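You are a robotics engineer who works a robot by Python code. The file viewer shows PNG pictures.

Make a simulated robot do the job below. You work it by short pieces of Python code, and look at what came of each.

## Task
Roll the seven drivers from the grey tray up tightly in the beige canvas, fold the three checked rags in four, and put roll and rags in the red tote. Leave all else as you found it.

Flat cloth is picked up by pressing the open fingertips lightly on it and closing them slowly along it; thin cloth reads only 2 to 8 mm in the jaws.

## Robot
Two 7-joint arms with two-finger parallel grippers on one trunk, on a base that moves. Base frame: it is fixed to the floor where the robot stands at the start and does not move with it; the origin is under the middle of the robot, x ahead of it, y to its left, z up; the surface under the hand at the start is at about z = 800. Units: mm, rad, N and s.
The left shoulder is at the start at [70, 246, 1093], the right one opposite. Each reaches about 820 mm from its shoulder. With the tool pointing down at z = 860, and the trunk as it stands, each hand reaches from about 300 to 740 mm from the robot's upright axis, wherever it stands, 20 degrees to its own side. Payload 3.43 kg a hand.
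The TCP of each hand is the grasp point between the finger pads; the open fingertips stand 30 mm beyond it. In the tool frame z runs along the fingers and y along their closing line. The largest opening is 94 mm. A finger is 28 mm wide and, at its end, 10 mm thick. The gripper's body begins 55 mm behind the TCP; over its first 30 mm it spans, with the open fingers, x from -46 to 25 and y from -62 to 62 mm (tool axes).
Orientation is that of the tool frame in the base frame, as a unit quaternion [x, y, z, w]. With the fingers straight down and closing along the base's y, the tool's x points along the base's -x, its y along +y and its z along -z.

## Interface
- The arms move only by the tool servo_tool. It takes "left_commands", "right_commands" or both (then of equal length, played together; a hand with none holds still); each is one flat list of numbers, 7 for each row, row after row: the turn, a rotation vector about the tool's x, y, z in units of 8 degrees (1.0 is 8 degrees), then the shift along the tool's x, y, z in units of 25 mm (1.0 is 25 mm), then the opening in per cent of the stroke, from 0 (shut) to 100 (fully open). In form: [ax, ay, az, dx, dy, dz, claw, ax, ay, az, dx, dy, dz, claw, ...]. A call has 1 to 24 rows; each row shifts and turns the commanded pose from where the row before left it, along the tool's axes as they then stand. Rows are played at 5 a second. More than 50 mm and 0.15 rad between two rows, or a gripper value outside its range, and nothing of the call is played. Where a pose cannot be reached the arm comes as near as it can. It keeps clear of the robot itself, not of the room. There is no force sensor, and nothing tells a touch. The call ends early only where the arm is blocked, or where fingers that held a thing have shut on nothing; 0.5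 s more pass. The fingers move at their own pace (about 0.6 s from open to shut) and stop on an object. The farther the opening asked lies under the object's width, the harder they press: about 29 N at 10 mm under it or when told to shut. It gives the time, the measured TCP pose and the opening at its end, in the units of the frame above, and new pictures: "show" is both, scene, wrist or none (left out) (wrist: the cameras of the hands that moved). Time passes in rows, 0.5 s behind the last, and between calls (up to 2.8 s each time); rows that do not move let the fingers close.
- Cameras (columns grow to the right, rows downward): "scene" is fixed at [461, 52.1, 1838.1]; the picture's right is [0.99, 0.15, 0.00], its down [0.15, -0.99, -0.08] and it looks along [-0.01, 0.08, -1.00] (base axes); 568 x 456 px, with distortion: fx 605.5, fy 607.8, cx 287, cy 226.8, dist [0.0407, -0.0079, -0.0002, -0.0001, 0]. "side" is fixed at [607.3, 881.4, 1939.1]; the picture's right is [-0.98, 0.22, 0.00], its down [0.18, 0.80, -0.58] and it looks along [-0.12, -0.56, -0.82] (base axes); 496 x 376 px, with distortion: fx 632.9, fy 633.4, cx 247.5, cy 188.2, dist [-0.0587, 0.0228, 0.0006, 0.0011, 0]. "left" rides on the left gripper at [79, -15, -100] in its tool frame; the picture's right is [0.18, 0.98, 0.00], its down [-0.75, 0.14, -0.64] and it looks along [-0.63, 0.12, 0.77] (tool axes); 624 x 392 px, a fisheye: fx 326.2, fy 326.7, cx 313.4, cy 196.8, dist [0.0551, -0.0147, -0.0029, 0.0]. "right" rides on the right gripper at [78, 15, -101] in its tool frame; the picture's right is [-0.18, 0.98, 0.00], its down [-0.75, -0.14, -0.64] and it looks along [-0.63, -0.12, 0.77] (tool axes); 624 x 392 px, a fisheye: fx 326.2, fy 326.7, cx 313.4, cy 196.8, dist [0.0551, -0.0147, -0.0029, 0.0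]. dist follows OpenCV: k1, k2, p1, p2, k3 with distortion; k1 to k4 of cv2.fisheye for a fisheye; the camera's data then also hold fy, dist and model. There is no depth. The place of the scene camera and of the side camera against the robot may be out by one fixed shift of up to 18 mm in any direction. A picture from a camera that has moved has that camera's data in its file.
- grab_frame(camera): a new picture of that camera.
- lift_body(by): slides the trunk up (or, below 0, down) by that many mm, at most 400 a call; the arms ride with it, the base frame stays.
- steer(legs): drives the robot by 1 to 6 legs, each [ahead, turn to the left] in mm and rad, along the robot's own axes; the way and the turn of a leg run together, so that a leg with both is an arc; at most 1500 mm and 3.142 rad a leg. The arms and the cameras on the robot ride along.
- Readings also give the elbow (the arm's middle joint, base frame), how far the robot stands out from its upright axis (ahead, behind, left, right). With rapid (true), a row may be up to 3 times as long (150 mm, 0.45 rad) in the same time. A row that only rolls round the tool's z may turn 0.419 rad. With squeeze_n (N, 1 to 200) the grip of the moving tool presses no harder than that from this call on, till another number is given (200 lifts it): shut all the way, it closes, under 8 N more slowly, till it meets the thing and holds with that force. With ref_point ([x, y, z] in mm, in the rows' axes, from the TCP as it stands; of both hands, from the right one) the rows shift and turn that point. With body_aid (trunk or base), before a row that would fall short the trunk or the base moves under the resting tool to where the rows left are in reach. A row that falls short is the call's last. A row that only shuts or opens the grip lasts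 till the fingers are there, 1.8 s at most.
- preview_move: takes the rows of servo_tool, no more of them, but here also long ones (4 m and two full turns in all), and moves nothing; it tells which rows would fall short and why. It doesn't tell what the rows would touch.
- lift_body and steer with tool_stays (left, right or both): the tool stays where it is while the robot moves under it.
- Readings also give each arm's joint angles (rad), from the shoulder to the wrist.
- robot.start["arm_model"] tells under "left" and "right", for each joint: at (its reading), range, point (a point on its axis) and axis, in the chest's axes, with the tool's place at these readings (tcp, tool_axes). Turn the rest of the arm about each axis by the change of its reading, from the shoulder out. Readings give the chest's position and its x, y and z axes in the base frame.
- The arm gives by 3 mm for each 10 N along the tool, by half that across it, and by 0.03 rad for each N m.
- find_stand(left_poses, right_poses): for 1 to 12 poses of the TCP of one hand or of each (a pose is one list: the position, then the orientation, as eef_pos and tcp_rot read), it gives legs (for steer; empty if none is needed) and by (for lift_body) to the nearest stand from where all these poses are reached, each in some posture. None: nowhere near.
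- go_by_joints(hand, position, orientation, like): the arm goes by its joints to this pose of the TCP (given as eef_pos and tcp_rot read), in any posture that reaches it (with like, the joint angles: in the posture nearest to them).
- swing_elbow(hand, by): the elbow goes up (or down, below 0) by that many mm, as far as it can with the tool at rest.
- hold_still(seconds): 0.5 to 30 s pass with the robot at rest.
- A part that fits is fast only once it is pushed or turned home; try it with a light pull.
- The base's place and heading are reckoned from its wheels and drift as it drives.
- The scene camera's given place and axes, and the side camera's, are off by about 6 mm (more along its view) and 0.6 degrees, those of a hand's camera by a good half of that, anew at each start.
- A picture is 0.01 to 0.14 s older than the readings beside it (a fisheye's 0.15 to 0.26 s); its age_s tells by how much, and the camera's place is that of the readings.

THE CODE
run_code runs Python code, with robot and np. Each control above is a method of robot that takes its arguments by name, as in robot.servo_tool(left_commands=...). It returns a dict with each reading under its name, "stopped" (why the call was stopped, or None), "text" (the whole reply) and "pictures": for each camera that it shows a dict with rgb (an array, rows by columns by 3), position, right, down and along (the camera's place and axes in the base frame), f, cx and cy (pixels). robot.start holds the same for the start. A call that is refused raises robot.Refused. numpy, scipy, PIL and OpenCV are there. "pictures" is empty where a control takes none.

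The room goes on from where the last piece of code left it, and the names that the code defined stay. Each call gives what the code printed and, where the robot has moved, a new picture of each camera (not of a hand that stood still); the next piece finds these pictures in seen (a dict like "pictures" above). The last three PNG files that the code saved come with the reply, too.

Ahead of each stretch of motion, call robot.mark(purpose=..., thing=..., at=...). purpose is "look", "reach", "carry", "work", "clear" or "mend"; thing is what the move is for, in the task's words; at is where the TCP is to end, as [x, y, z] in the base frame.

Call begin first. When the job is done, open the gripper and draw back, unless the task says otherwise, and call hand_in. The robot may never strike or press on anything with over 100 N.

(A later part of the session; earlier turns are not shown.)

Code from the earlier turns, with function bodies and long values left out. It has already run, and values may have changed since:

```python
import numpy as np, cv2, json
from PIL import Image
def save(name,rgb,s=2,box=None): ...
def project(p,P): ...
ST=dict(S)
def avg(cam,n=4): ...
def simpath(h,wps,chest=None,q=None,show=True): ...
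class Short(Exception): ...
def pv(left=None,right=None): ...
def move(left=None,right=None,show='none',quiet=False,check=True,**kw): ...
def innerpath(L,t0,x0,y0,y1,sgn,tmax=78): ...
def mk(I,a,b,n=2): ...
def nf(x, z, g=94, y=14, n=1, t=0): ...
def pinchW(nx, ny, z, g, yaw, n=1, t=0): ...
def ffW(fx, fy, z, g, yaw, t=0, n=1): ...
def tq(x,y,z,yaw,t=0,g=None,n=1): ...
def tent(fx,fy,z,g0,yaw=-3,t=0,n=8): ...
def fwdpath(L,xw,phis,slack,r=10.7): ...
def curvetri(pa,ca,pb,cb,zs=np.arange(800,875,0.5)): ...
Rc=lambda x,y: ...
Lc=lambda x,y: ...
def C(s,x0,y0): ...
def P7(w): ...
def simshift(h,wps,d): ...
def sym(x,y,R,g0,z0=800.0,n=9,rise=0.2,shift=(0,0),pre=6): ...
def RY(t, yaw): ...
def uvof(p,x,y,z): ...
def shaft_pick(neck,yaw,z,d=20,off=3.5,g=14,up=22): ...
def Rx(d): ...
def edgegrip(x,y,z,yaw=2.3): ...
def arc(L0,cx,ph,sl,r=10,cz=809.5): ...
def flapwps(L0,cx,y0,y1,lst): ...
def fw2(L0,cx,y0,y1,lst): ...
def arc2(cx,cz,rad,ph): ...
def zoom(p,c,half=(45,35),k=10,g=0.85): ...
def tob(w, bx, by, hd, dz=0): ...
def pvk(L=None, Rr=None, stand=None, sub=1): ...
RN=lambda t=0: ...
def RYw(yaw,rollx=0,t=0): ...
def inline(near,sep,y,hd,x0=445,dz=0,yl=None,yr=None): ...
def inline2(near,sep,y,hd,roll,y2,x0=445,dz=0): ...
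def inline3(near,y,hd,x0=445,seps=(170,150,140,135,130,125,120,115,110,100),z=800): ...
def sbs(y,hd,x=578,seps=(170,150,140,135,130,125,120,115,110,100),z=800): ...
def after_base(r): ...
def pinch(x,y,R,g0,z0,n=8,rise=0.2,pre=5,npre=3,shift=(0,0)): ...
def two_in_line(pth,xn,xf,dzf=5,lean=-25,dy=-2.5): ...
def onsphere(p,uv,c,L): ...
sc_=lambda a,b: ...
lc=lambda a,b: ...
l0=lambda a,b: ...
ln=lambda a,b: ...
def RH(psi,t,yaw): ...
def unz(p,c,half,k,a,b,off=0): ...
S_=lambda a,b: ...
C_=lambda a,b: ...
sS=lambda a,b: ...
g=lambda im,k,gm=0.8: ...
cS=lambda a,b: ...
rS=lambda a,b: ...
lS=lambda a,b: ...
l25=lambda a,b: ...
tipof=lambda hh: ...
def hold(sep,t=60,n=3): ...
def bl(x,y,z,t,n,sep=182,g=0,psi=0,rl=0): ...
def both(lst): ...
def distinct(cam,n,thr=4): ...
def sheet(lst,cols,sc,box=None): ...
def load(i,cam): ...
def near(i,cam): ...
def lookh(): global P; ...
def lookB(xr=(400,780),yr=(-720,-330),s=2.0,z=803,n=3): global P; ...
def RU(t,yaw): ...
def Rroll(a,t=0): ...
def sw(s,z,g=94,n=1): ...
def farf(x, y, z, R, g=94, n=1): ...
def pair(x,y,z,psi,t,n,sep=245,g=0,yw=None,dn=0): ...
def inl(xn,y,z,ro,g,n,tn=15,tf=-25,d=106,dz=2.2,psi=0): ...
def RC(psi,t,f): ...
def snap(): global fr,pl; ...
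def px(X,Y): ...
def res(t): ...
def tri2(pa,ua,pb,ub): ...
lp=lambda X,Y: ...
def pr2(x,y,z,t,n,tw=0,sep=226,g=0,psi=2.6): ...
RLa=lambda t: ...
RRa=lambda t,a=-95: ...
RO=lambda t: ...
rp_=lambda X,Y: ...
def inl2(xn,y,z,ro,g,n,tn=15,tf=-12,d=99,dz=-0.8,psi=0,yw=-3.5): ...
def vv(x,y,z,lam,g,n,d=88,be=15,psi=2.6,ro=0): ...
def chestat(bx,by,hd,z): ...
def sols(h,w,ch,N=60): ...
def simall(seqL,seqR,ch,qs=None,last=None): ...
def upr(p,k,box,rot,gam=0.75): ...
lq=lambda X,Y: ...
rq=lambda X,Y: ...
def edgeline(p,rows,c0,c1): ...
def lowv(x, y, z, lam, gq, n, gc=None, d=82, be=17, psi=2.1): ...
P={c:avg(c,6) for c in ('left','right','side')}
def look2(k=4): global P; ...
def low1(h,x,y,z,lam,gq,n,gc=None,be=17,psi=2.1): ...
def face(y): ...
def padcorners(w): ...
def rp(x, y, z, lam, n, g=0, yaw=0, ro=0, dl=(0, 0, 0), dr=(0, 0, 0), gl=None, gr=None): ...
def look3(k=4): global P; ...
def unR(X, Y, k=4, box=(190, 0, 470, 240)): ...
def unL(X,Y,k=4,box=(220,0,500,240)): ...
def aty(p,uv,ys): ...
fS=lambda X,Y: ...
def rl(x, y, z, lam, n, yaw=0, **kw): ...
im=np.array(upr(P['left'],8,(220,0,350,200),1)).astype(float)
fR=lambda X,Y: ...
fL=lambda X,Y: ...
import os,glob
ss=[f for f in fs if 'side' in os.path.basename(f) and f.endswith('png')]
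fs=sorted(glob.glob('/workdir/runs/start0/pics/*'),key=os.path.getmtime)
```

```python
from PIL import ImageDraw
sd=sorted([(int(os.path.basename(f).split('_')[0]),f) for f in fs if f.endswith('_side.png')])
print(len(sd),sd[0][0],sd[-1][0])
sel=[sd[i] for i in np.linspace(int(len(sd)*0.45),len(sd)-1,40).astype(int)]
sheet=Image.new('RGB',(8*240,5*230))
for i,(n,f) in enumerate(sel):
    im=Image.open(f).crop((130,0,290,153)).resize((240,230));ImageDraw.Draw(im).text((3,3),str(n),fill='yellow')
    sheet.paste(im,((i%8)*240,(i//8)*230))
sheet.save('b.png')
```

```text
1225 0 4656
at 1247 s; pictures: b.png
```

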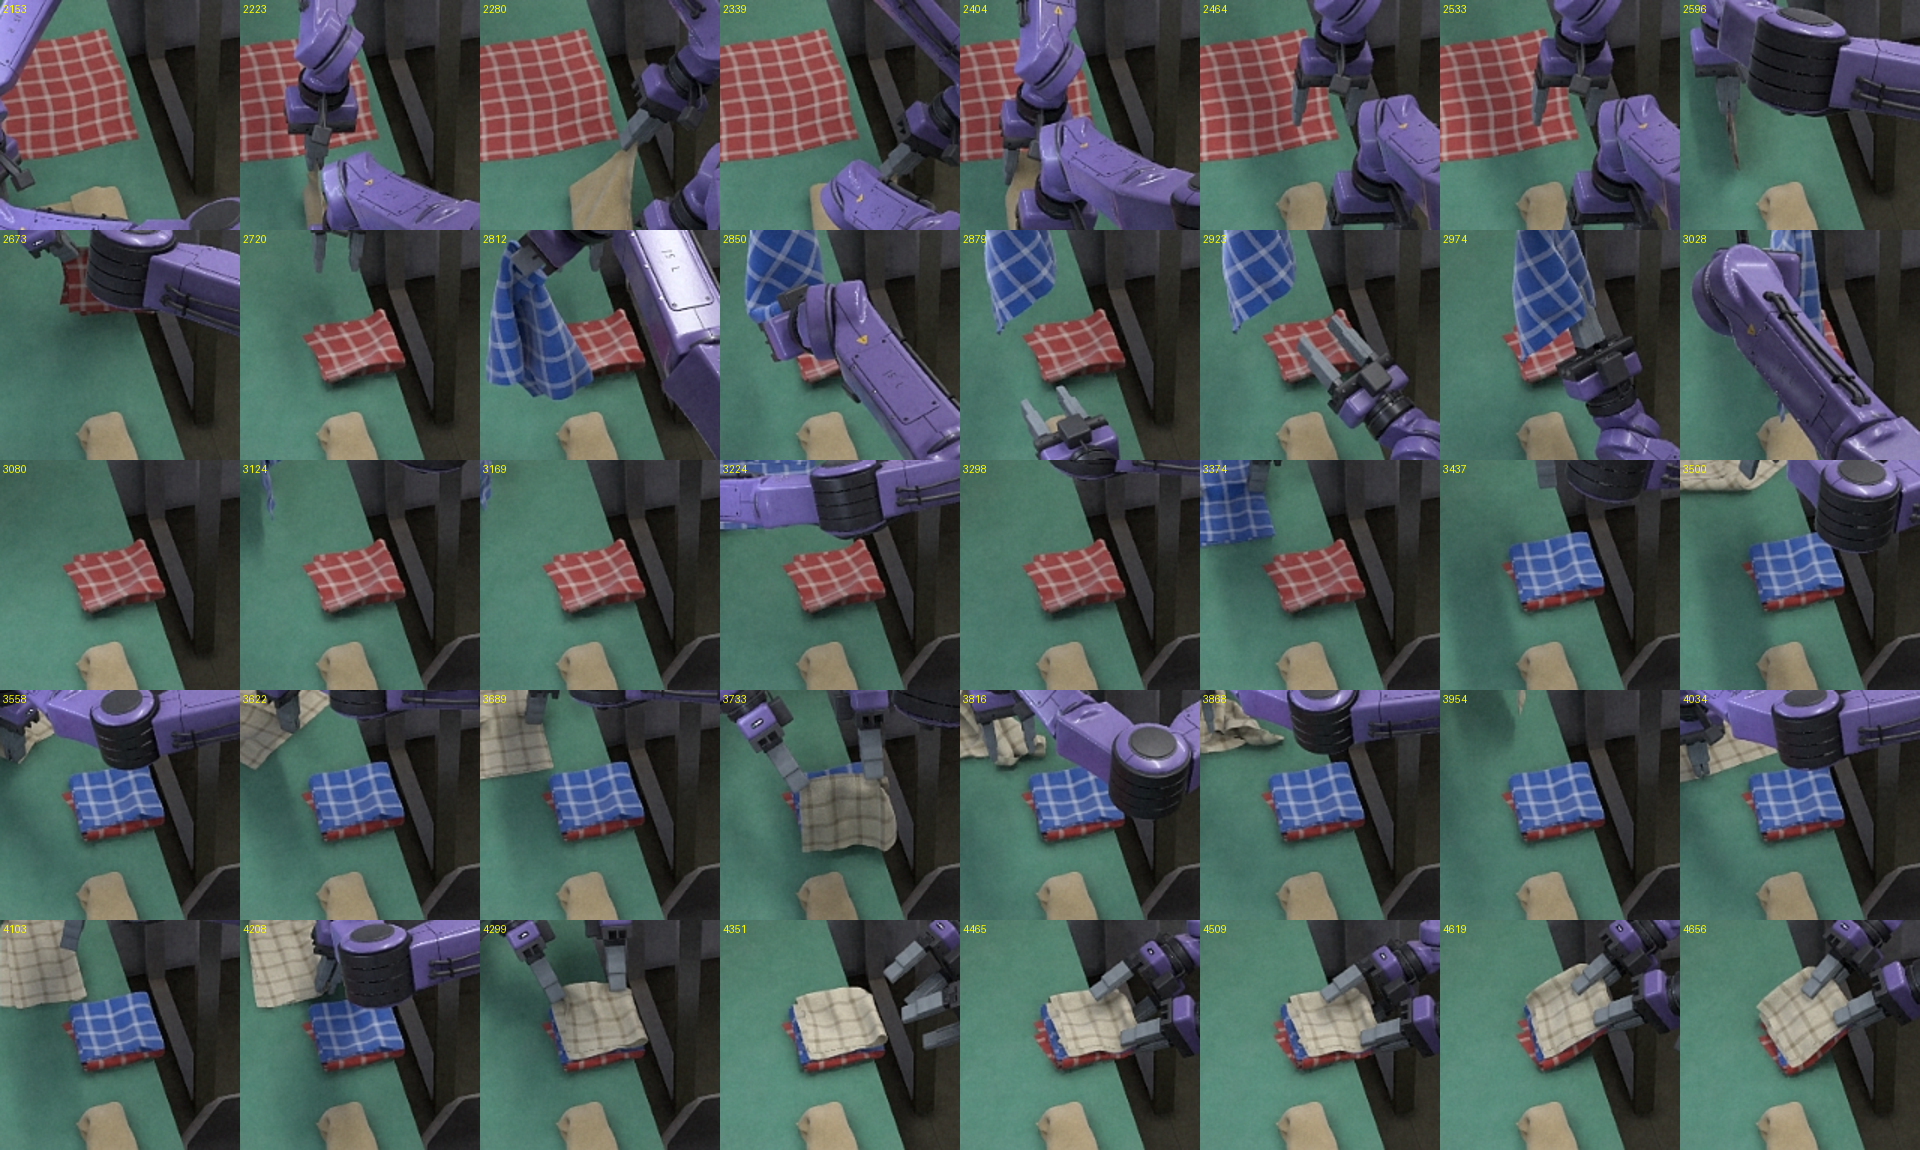

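```python
def old(a,b,suffix='_side.png'):
    L=[np.array(Image.open(f).convert('RGB')).astype(float) for f in fs if f.endswith(suffix) and a<=int(os.path.basename(f).split('_')[0])<=b]
    return np.mean(L,0).astype(np.uint8),len(L)
ims=[]
for a,b in ((3075,3110),(4345,4360),(4500,4520),(4645,4660)):
    im,n=old(a,b);print(n)
    ims.append(np.array(Image.fromarray(im).crop((165,35,265,112)).resize((900,693),Image.BICUBIC)))
Image.fromarray(np.vstack([np.hstack(ims[:2]),np.hstack(ims[2:])])).save('b.png')
```

```text
17
5
7
9
at 1247 s; pictures: b.png
```

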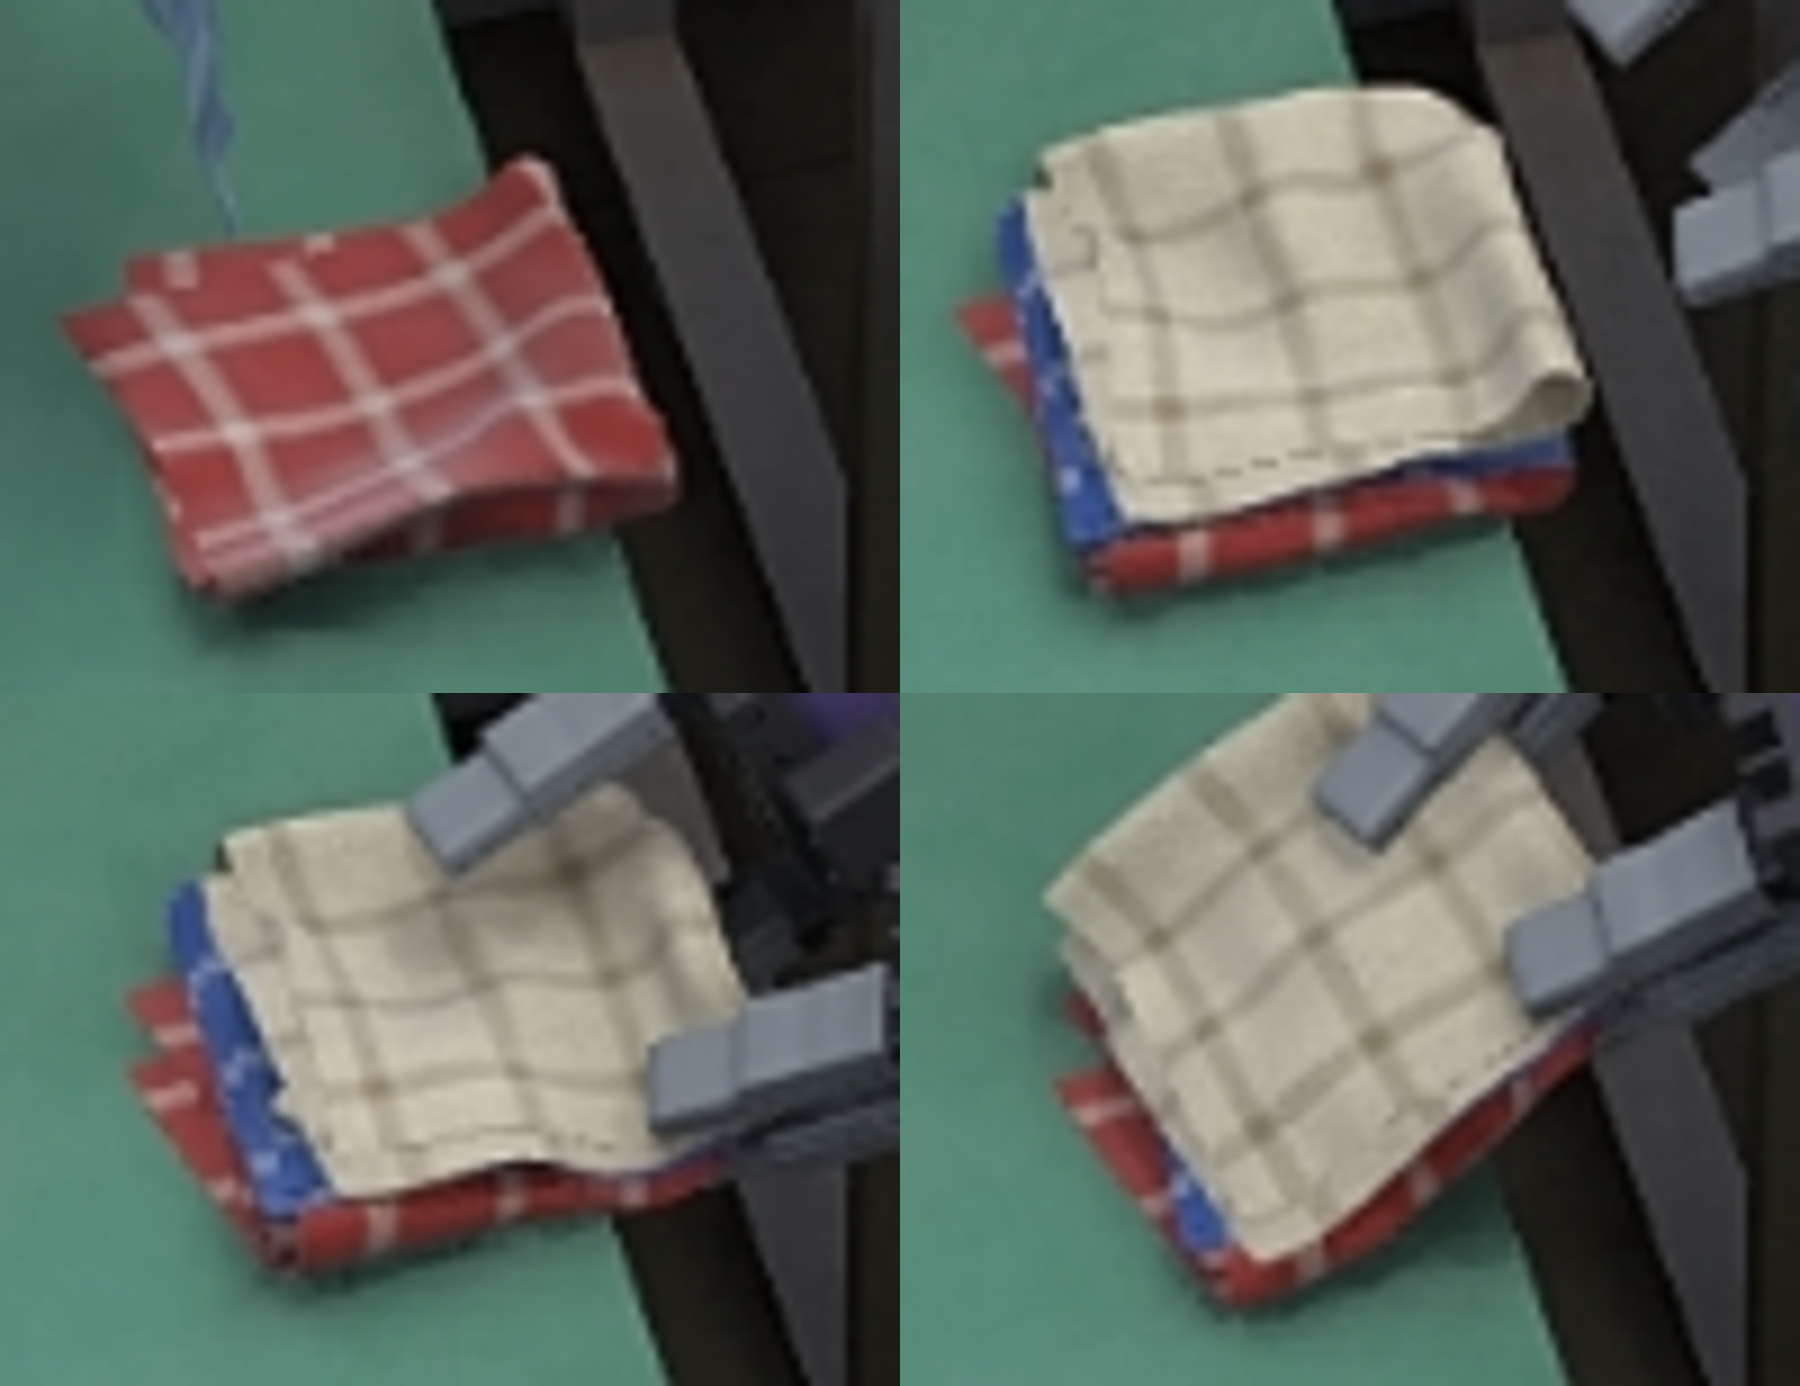

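```python
def orth_old(a,b,xr,yr,s,z):
    im,n=old(a,b);p=dict(P['side']);p['rgb']=im
    xs=np.arange(xr[0],xr[1],1/s);ys=np.arange(yr[1],yr[0],-1/s)
    X,Y=np.meshgrid(xs,ys);uv=project(p,np.c_[X.ravel(),Y.ravel(),np.full(X.size,z)]).astype(np.float32)
    import cv2
    o=cv2.remap(im,uv[:,0].reshape(X.shape),uv[:,1].reshape(X.shape),cv2.INTER_CUBIC)
    I=Image.fromarray(o);d=ImageDraw.Draw(I)
    for x in range(int(np.ceil(xr[0]/50))*50,xr[1],50): d.line([((x-xr[0])*s,0),((x-xr[0])*s,8)],fill='yellow');d.text(((x-xr[0])*s+2,8),str(x),fill='yellow')
    for y in range(int(np.ceil(yr[0]/50))*50,yr[1],50): d.line([(0,(yr[1]-y)*s),(8,(yr[1]-y)*s)],fill='yellow');d.text((10,(yr[1]-y)*s-5),str(y),fill='yellow')
    return np.array(I)
A=orth_old(2330,2345,(380,720),(-460,-120),2.6,802)
B=orth_old(3075,3110,(380,720),(-460,-120),2.6,806)
Image.fromarray(np.hstack([A,B])).save('b.png')
```

```text
at 1247 s; pictures: b.png
```

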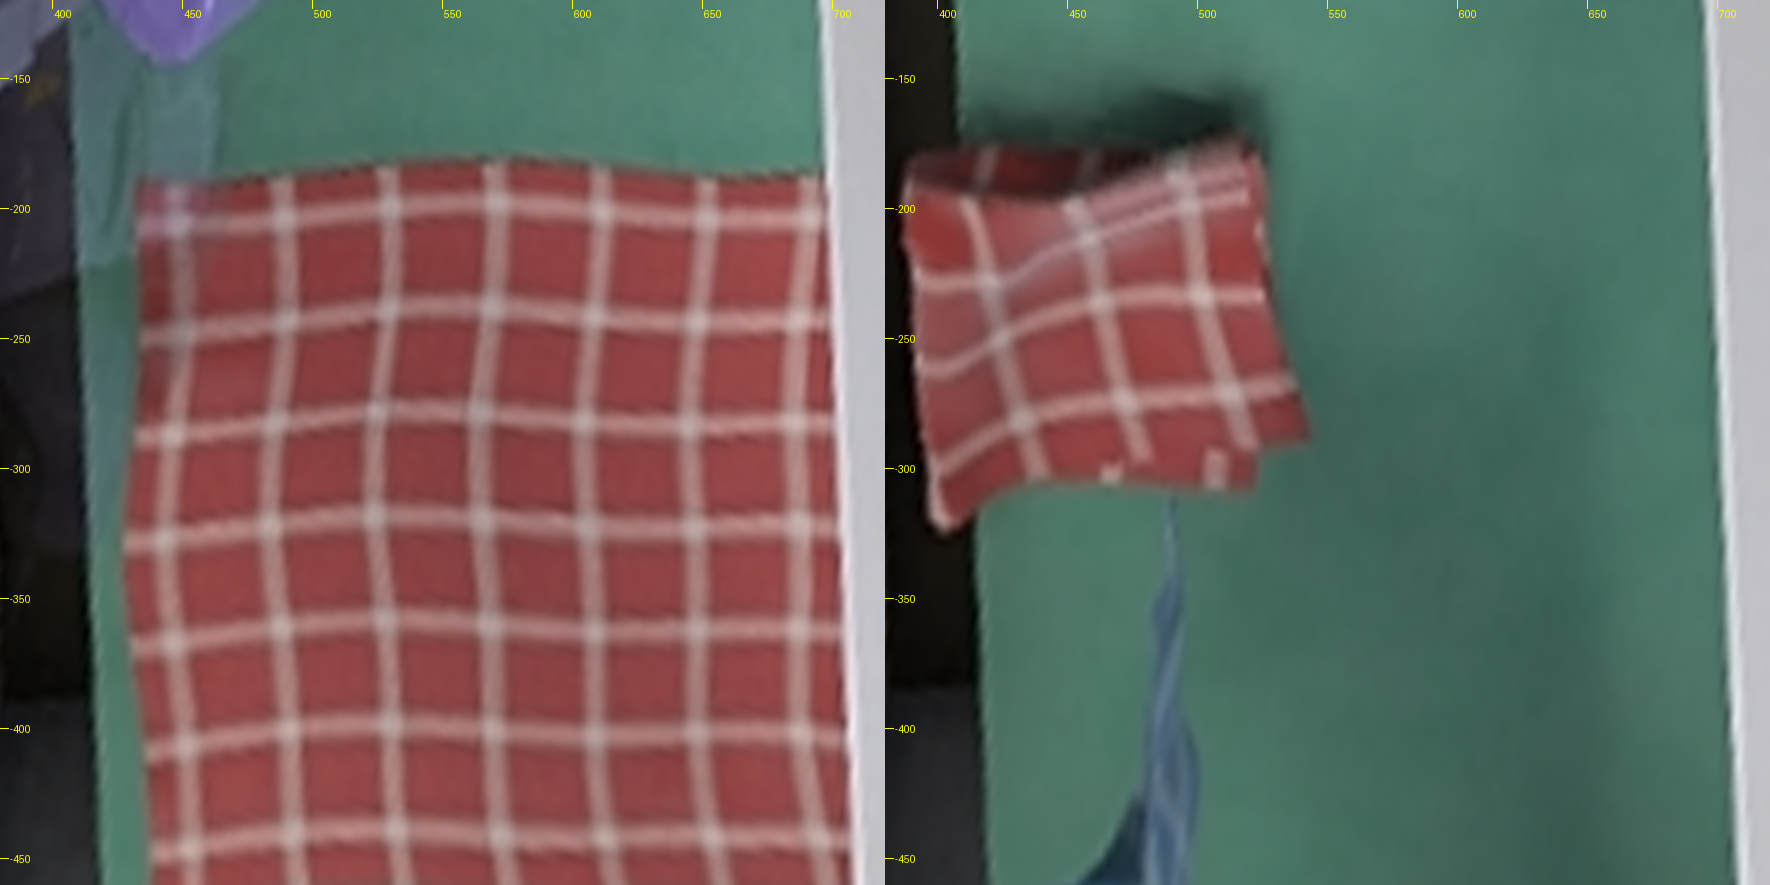

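```python
L,R_=both([rp(425,-236,885,55,3,yaw=6),rp(445,-236,920,48,3,yaw=2),rp(452,-236,965,42,3,yaw=0)])
print(pv(L,R_))
robot.mark(purpose='carry',thing='the three folded rags',at=[float(v) for v in R_[-1]['p']])
try:
    move(L,R_,squeeze_n=8)
except Short as e: print('short',e)
def look5(k=4,bl=(130,0,410,240),br=(240,0,520,240),bs=(150,0,280,105)):
    global P
    P={c:avg(c,8) for c in ('left','right','side')}
    a=np.array(upr(P['left'],k,bl,1));b=np.array(upr(P['right'],k,br,-1))
    im=np.hstack([a,b]).astype(float)
    Image.fromarray((255*(im/255)**0.7).astype(np.uint8)).save('c.png');save('a.png',P['side']['rgb'],9,bs)
look5()
```

```text
every row is in reach
rows 9 t 1252.0
left pos [ 423.1 -191.3  989.2] err [ 0.3 -0.4 -0.7] angerr 0.004 gap 11.5 q [2.033, 0.84, 1.304, 1.796, -1.414, -1.082, -0.305] elbow [69.9, 104.0, 1110.0]
right pos [ 441.5 -278.7  982.8] err [-0.8  1.3 -0.5] angerr 0.004 gap 10.9 q [1.613, 0.208, 1.803, 1.391, 0.543, 1.555, 2.199] elbow [174.0, -615.0, 1040.0]
at 1259 s; pictures: scene, right, left, side, c.png, a.png
```

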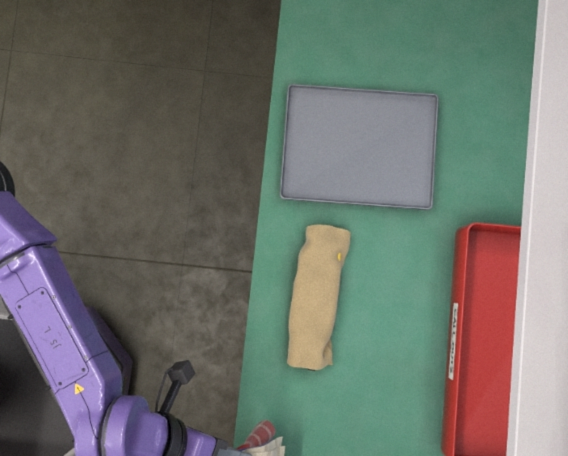

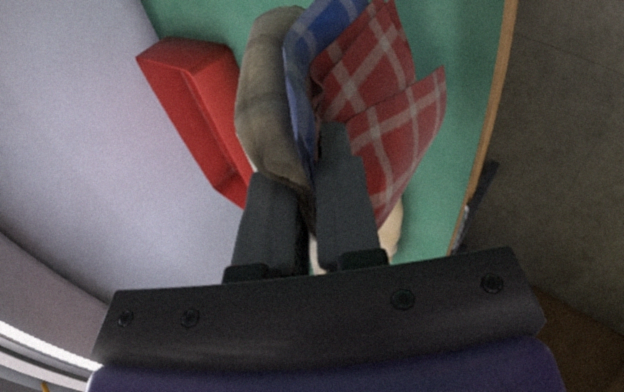

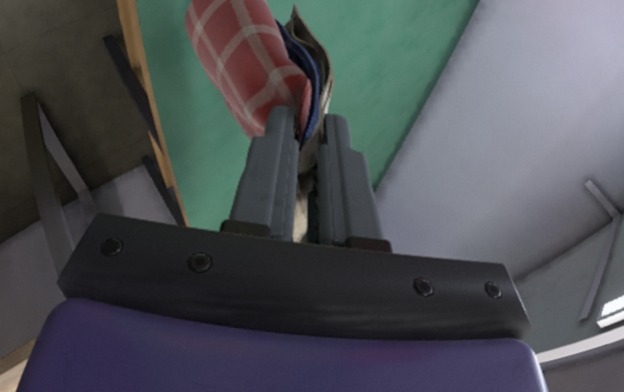

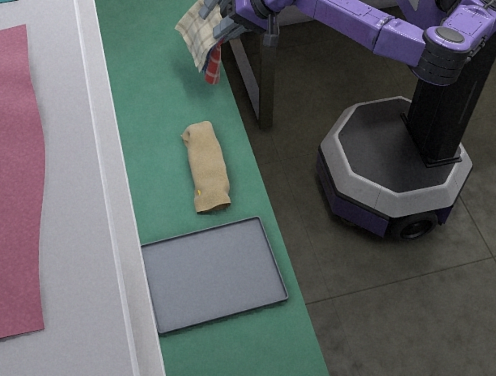

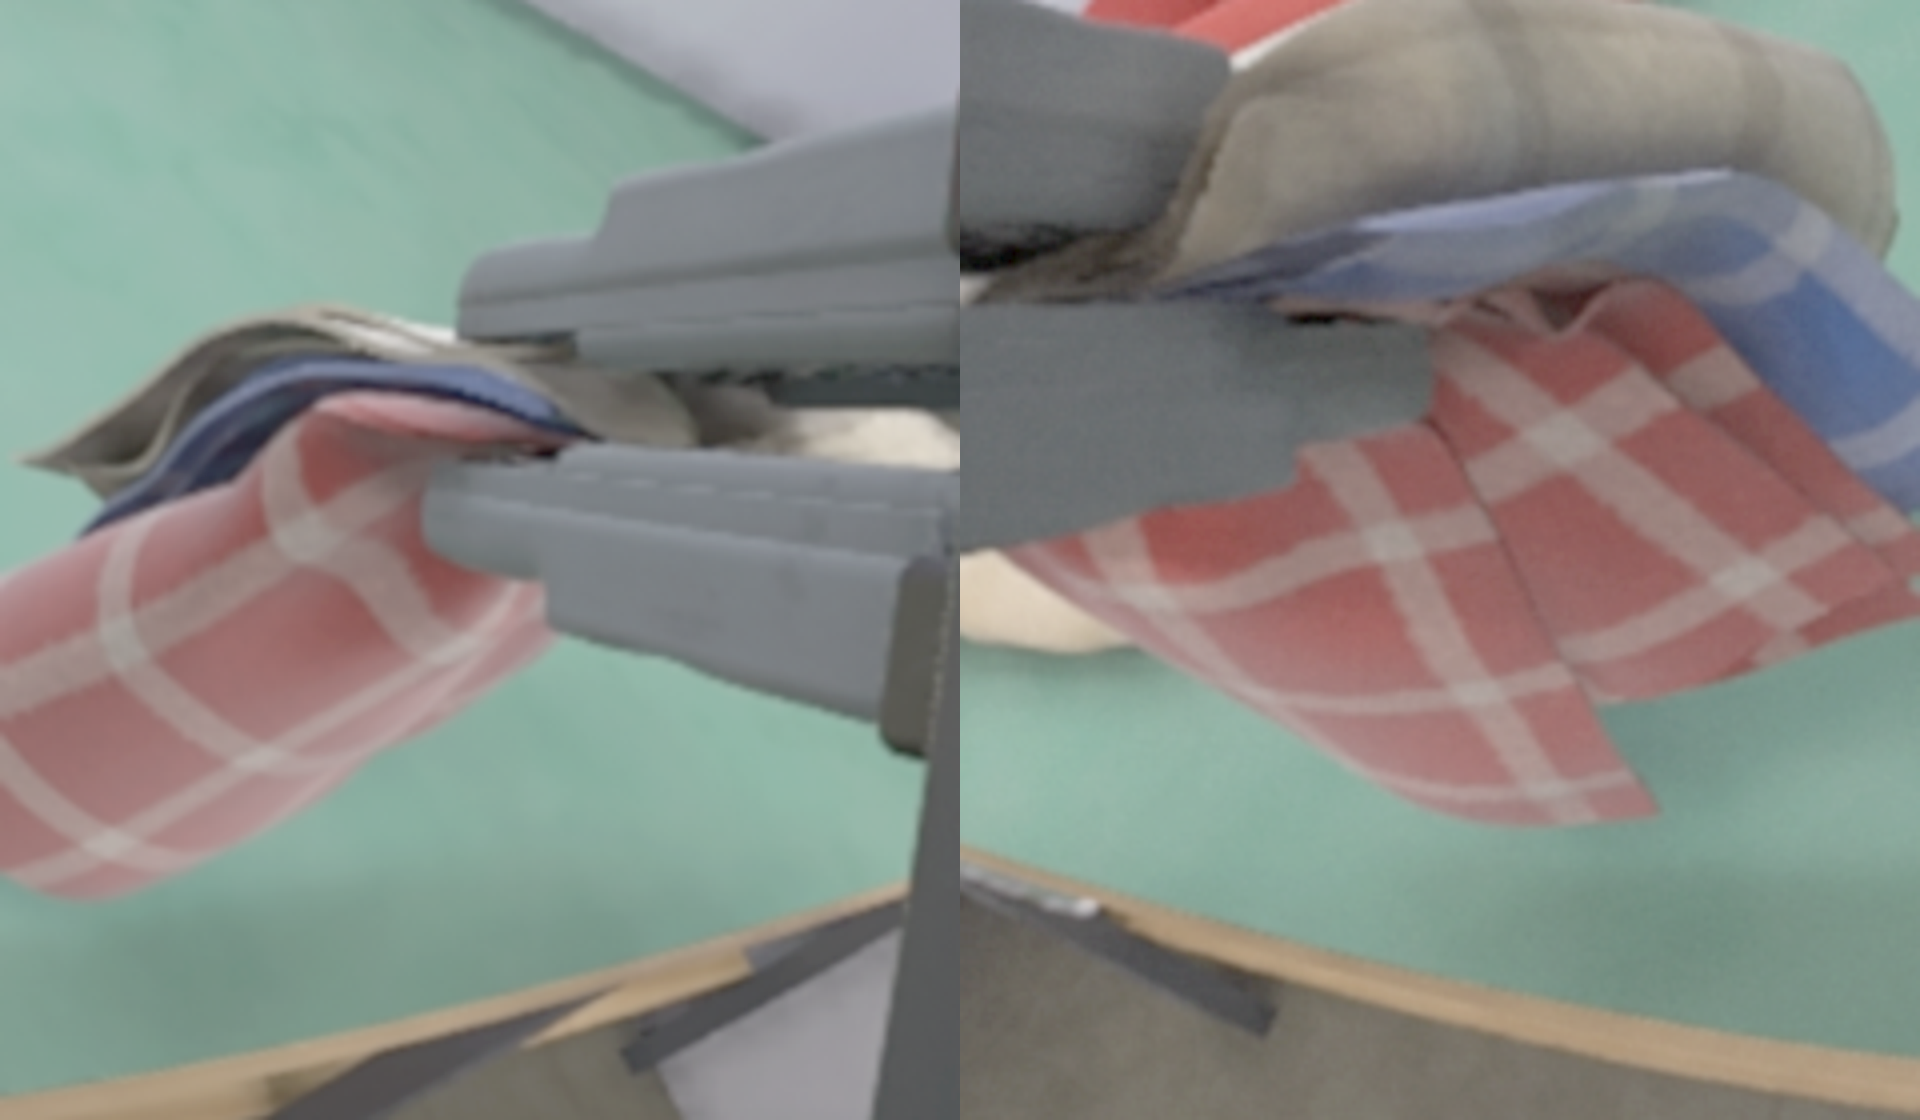

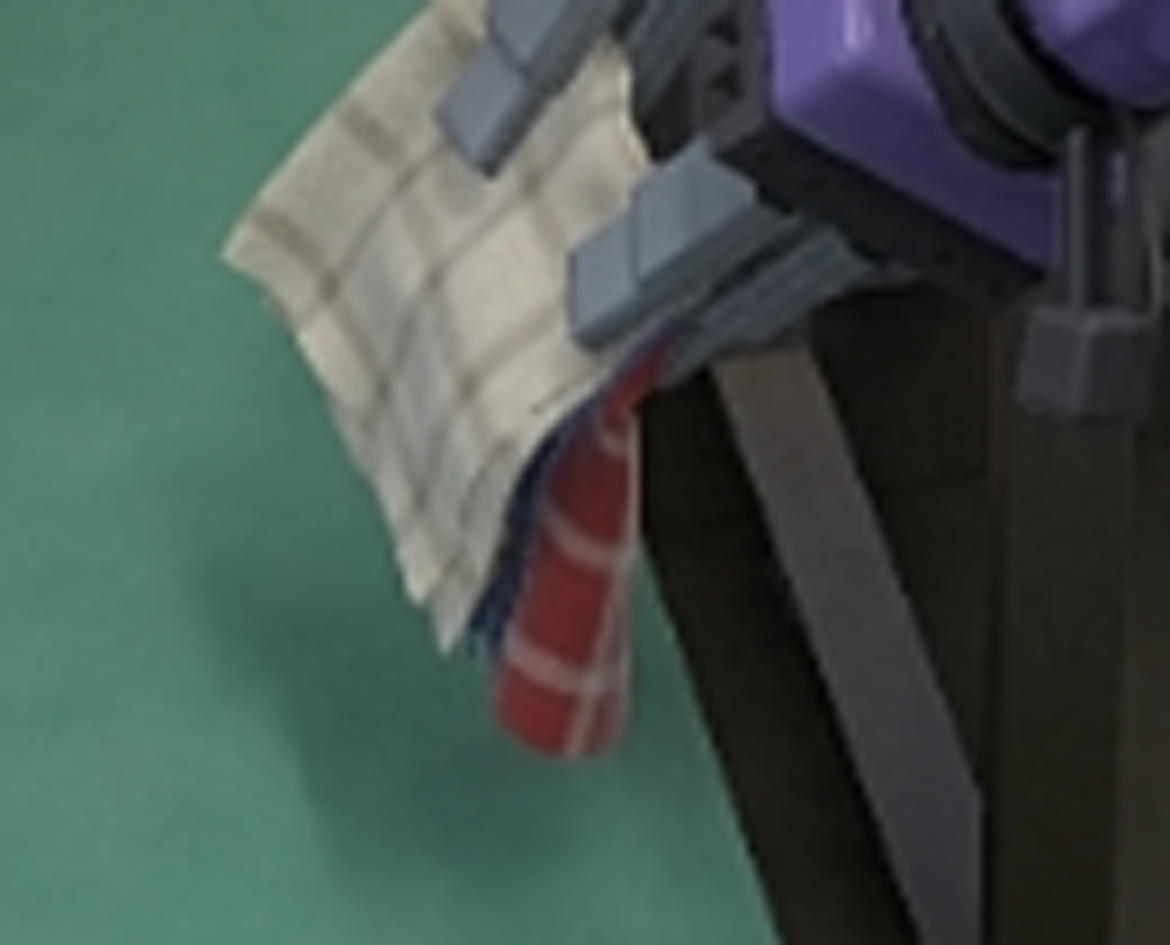

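```python
fR=lambda X,Y:(240+Y/4,240-(X-960)/4)
fL=lambda X,Y:(410-Y/4,X/4)
print(tipof('left'),tipof('right'))
for nm,XY in (('low corner',(1660,812)),('x3 s7',(1547,795)),('x2 s7',(1480,695)),('x1 s7',(1395,542)),('x1 s6',(1140,595)),('x2 s6',(1255,690)),('edge top',(1428,423)),('b corner',(1900,570)),('b x2 s1',(1745,578)),('b x1 s1',(1570,440)),('c corner',(1925,600))):
    print(nm,aty(P['right'],fR(*XY),(-200,-220,-240,-260,-280,-300)))
for nm,XY in (('x1 s5',(310,540)),('x2 s5',(122,648)),('x1 s6',(450,650)),('x2 s6',(260,762)),('x3 s6',(108,845))):
    print(nm,aty(P['left'],fL(*XY),(-160,-180,-200,-220,-240)))
print(tri2(P['right'],fR(1140,595),P['left'],fL(450,650)),tri2(P['right'],fR(1255,690),P['left'],fL(260,762)))
save('b.png',P['right']['rgb'],6,(270,0,470,200))
```

```text
[ 442.65532691 -199.30555691  967.90445474] [ 460.88750592 -271.67572205  961.01045816]
low corner [[480.0, -200.0, 752.0], [468.0, -220.0, 783.0], [457.0, -240.0, 815.0], [446.0, -260.0, 847.0], [435.0, -280.0, 878.0], [424.0, -300.0, 910.0]]
x3 s7 [[464.0, -200.0, 799.0], [454.0, -220.0, 825.0], [445.0, -240.0, 851.0], [435.0, -260.0, 878.0], [426.0, -280.0, 904.0], [417.0, -300.0, 930.0]]
x2 s7 [[472.0, -200.0, 832.0], [461.0, -220.0, 855.0], [451.0, -240.0, 877.0], [441.0, -260.0, 900.0], [430.0, -280.0, 922.0], [420.0, -300.0, 945.0]]
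x1 s7 [[485.0, -200.0, 871.0], [473.0, -220.0, 889.0], [461.0, -240.0, 908.0], [449.0, -260.0, 926.0], [438.0, -280.0, 944.0], [426.0, -300.0, 962.0]]
x1 s6 [[444.0, -200.0, 918.0], [437.0, -220.0, 931.0], [430.0, -240.0, 944.0], [422.0, -260.0, 957.0], [415.0, -280.0, 970.0], [408.0, -300.0, 982.0]]
x2 s6 [[443.0, -200.0, 888.0], [436.0, -220.0, 904.0], [429.0, -240.0, 920.0], [422.0, -260.0, 937.0], [415.0, -280.0, 953.0], [408.0, -300.0, 969.0]]
edge top [[511.0, -200.0, 876.0], [496.0, -220.0, 893.0], [481.0, -240.0, 911.0], [467.0, -260.0, 928.0], [452.0, -280.0, 946.0], [437.0, -300.0, 964.0]]
b corner [[613.0, -200.0, 644.0], [587.0, -220.0, 688.0], [560.0, -240.0, 732.0], [534.0, -260.0, 776.0], [508.0, -280.0, 819.0], [481.0, -300.0, 863.0]]
b x2 s1 [[552.0, -200.0, 744.0], [533.0, -220.0, 777.0], [513.0, -240.0, 809.0], [494.0, -260.0, 842.0], [474.0, -280.0, 874.0], [455.0, -300.0, 907.0]]
b x1 s1 [[537.0, -200.0, 833.0], [519.0, -220.0, 855.0], [501.0, -240.0, 878.0], [484.0, -260.0, 900.0], [466.0, -280.0, 923.0], [448.0, -300.0, 945.0]]
c corner [[616.0, -200.0, 617.0], [590.0, -220.0, 664.0], [563.0, -240.0, 711.0], [536.0, -260.0, 758.0], [509.0, -280.0, 805.0], [483.0, -300.0, 852.0]]
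x1 s5 [[421.0, -160.0, 967.0], [439.0, -180.0, 945.0], [457.0, -200.0, 923.0], [475.0, -220.0, 901.0], [492.0, -240.0, 880.0]]
x2 s5 [[430.0, -160.0, 934.0], [450.0, -180.0, 902.0], [471.0, -200.0, 870.0], [491.0, -220.0, 839.0], [512.0, -240.0, 807.0]]
x1 s6 [[403.0, -160.0, 978.0], [416.0, -180.0, 960.0], [428.0, -200.0, 941.0], [441.0, -220.0, 923.0], [453.0, -240.0, 904.0]]
x2 s6 [[407.0, -160.0, 952.0], [421.0, -180.0, 925.0], [435.0, -200.0, 899.0], [449.0, -220.0, 873.0], [463.0, -240.0, 846.0]]
x3 s6 [[413.0, -160.0, 922.0], [428.0, -180.0, 887.0], [444.0, -200.0, 851.0], [460.0, -220.0, 816.0], [475.0, -240.0, 781.0]]
(array([ 438.2, -214.9,  927.6]), np.float64(1.3)) (array([ 440.1, -205.7,  891.9]), np.float64(2.2))
at 1259 s; pictures: b.png
```

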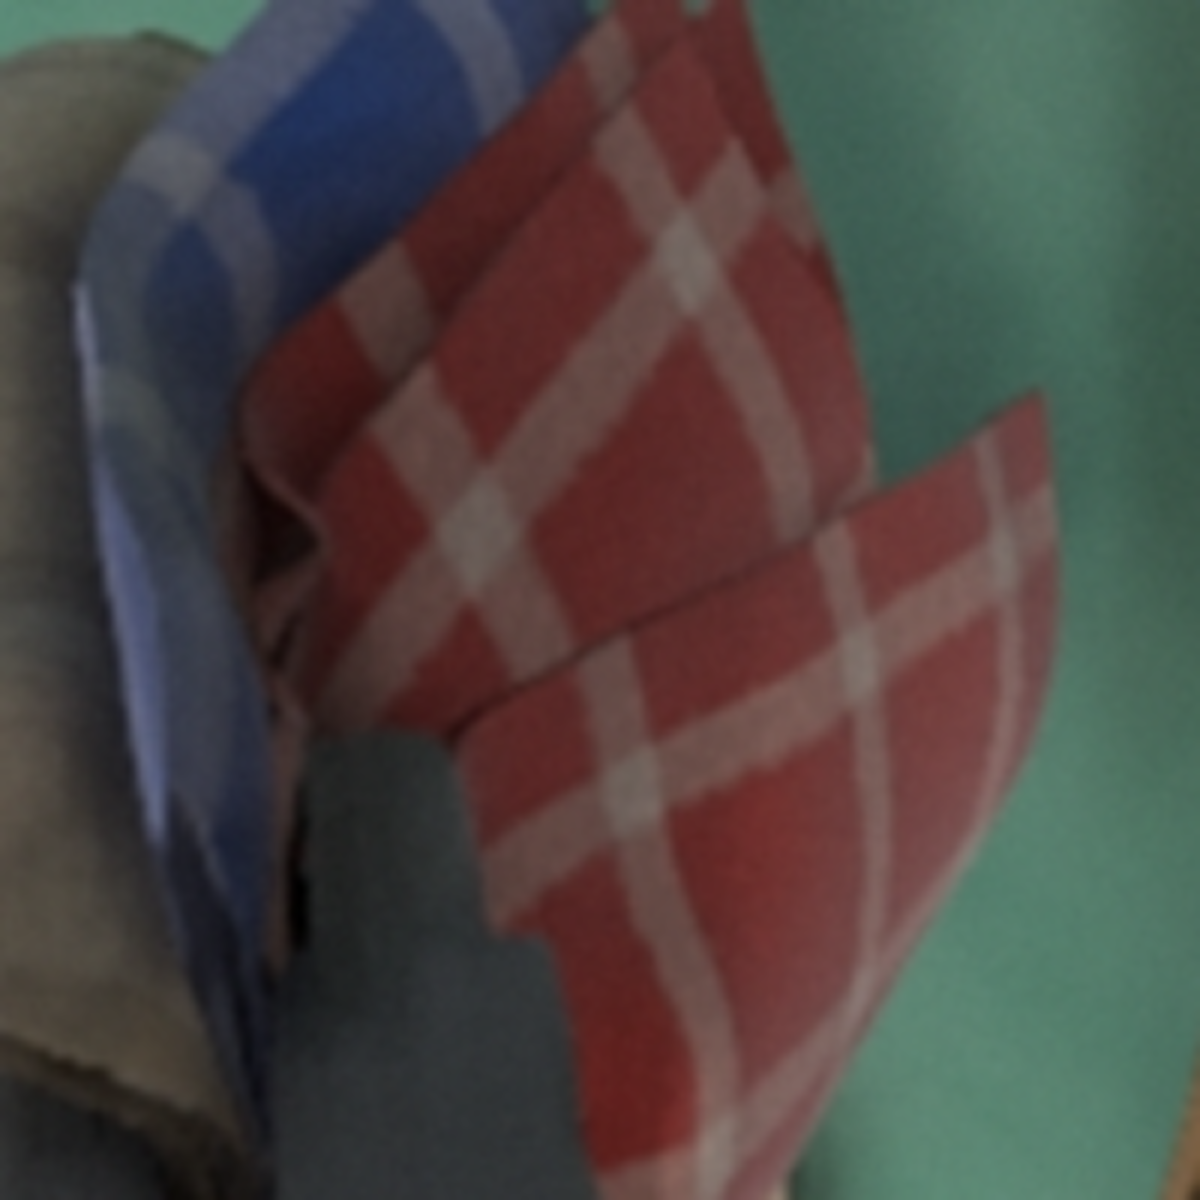

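```python
print({k:ST[k] for k in ST if 'base' in k or 'chest' in k or 'stand' in k or 'reach' in k})
car=[rp(400,-290,1000,48,4),rp(375,-330,1005,50,3)]
L,R_=both(car);print(pv(L,R_))
qs={h:simpath(h,s) for h,s in (('left',L),('right',R_))}
seq=[rp(682,-15,1005,50,1),rp(720,-40,1036,52,1),rp(800,-65,1036,52,1),rp(870,-72,1030,50,1),rp(885,-72,945,42,1),rp(875,-62,915,42,1),rp(850,-45,885,38,1),rp(830,-38,860,30,1),rp(822,-38,846,24,1)]
L2,R2=both(seq)
for bx,by in ((115,-15),):
    print(bx,by);simall(L2,R2,chestat(bx,by,0,1023),qs)
```

```text
{'stands out': [660.0, 270.0, 520.0, 350.0], 'chest position': [-189.0, -342.4, 1020.9], 'chest axes': [[0.9999, 0.0149, -0.0002], [-0.0149, 0.9999, 0.0], [0.0002, 0.0, 1.0]], 'right hand out of reach, approached as far as the arm can': 'row 4 (row 4: joint 4 at its end (1 is at the shoulder); short by 10.0 mm and 0.017 rad)', 'left hand out of reach, approached as far as the arm can': 'row 1'}
every row is in reach
left [ 368. -245. 1022.] err 0.0 0.000 [ 2.14  0.81  1.31  2.01 -1.54 -1.15  0.  ] elbow [  64.   97. 1134.] wrist [ 231. -194. 1143.]
left [ 343. -285. 1026.] err 0.0 0.000 [ 2.18  0.72  1.32  2.06 -1.59 -1.2   0.18] elbow [  74.   76. 1151.] wrist [ 201. -235. 1143.]
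right [ 388. -334. 1017.] err 0.0 0.000 [1.66 0.46 1.82 1.78 0.48 1.64 2.28] elbow [ 156. -688. 1051.] wrist [ 252. -379. 1141.]
right [ 363. -374. 1022.] err 0.0 0.000 [1.65 0.62 1.84 1.97 0.48 1.66 2.3 ] elbow [ 137. -730. 1048.] wrist [ 222. -419. 1141.]
115 -15
l 0 0.00 [2.18, 0.69, 1.31, 2.05, -1.6, -1.21, 0.22] [388.0, 394.0, 1155.0] [508.0, 80.0, 1143.0]
l 0 0.00 [2.17, 0.57, 1.35, 1.86, -1.57, -1.2, 0.14] [405.0, 362.0, 1164.0] [542.0, 55.0, 1167.0]
l 0 0.00 [2.05, 0.37, 1.36, 1.48, -1.56, -1.1, -0.07] [437.0, 310.0, 1148.0] [622.0, 30.0, 1168.0]
l 0 0.00 [1.94, 0.19, 1.41, 1.05, -1.45, -1.05, -0.37] [458.0, 256.0, 1123.0] [696.0, 23.0, 1168.0]
l 0 0.00 [1.79, 0.11, 1.41, 0.88, -1.37, -1.05, -0.5] [471.0, 233.0, 1083.0] [732.0, 24.0, 1105.0]
l 0 0.00 [1.78, 0.19, 1.37, 1.02, -1.44, -0.99, -0.42] [471.0, 257.0, 1077.0] [722.0, 34.0, 1075.0]
l 0 0.00 [1.77, 0.28, 1.34, 1.17, -1.43, -1.0, -0.36] [468.0, 284.0, 1074.0] [709.0, 52.0, 1055.0]
l 0 0.00 [1.74, 0.3, 1.36, 1.16, -1.28, -1.1, -0.4] [468.0, 288.0, 1066.0] [714.0, 59.0, 1047.0]
l 0 0.00 [1.71, 0.26, 1.39, 1.08, -1.16, -1.19, -0.44] [471.0, 278.0, 1059.0] [726.0, 60.0, 1044.0]
r 0 0.00 [1.63, 0.64, 1.85, 1.97, 0.49, 1.63, 2.28] [434.0, -412.0, 1047.0] [529.0, -104.0, 1141.0]
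r 0 0.00 [1.65, 0.66, 1.89, 1.85, 0.55, 1.57, 2.17] [431.0, -416.0, 1052.0] [562.0, -129.0, 1166.0]
r 0 0.00 [1.62, 0.58, 1.91, 1.54, 0.63, 1.42, 2.01] [443.0, -396.0, 1046.0] [642.0, -154.0, 1166.0]
r 0 0.00 [1.63, 0.39, 1.92, 1.13, 0.73, 1.31, 1.81] [463.0, -347.0, 1050.0] [717.0, -161.0, 1166.0]
r 0 0.00 [1.54, 0.32, 1.9, 0.96, 0.79, 1.29, 1.74] [470.0, -325.0, 1025.0] [752.0, -160.0, 1101.0]
r 0 0.00 [1.49, 0.34, 1.89, 1.05, 0.75, 1.25, 1.82] [468.0, -333.0, 1008.0] [742.0, -150.0, 1071.0]
r 0 0.00 [1.45, 0.36, 1.86, 1.14, 0.73, 1.3, 1.89] [466.0, -336.0, 998.0] [729.0, -133.0, 1050.0]
r 0 0.00 [1.45, 0.33, 1.84, 1.1, 0.79, 1.4, 1.84] [468.0, -327.0, 997.0] [733.0, -125.0, 1041.0]
r 0 0.00 [1.46, 0.29, 1.83, 1.01, 0.85, 1.48, 1.77] [471.0, -315.0, 999.0] [744.0, -124.0, 1037.0]
at 1262 s; pictures: scene, side
```

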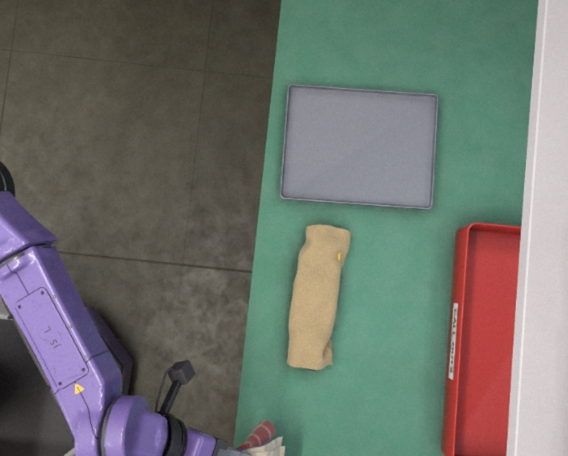

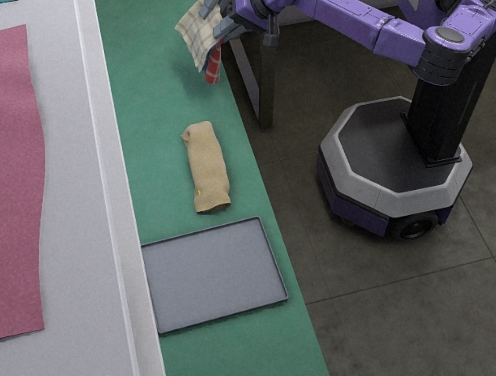

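```python
seq=[rp(500,-275,965,42,3),rp(535,-300,955,42,3),rp(505,-300,920,44,3),rp(470,-300,885,50,3),rp(442,-296,860,56,3)]
L,R_=both(seq)
print(pv(*both(seq+[rp(420,-283,838,60,3),rp(412,-260,832,62,3),rp(408,-236,828,63,3)])))
robot.mark(purpose='mend',thing='the red checked rag',at=[float(v) for v in R_[-1]['p']])
try:
    move(L,R_,squeeze_n=8)
except Short as e: print('short',e)
look5(bl=(170,0,450,240),br=(220,0,500,240),bs=(150,0,280,105))
```

```text
every row is in reach
rows 15 t 1267.6
left pos [ 407.8 -250.9  876.2] err [ 0.2  0.2 -1.3] angerr 0.002 gap 11.5 q [1.787, 0.752, 1.206, 1.976, -2.286, -0.97, 0.286] elbow [102.0, 86.0, 1062.0]
right pos [ 428.2 -338.9  875. ] err [0.  1.2 0. ] angerr 0.002 gap 10.9 q [1.339, 0.494, 1.705, 1.768, 0.124, 1.326, 2.503] elbow [149.0, -695.0, 964.1]
at 1275 s; pictures: scene, right, left, side, c.png, a.png
```

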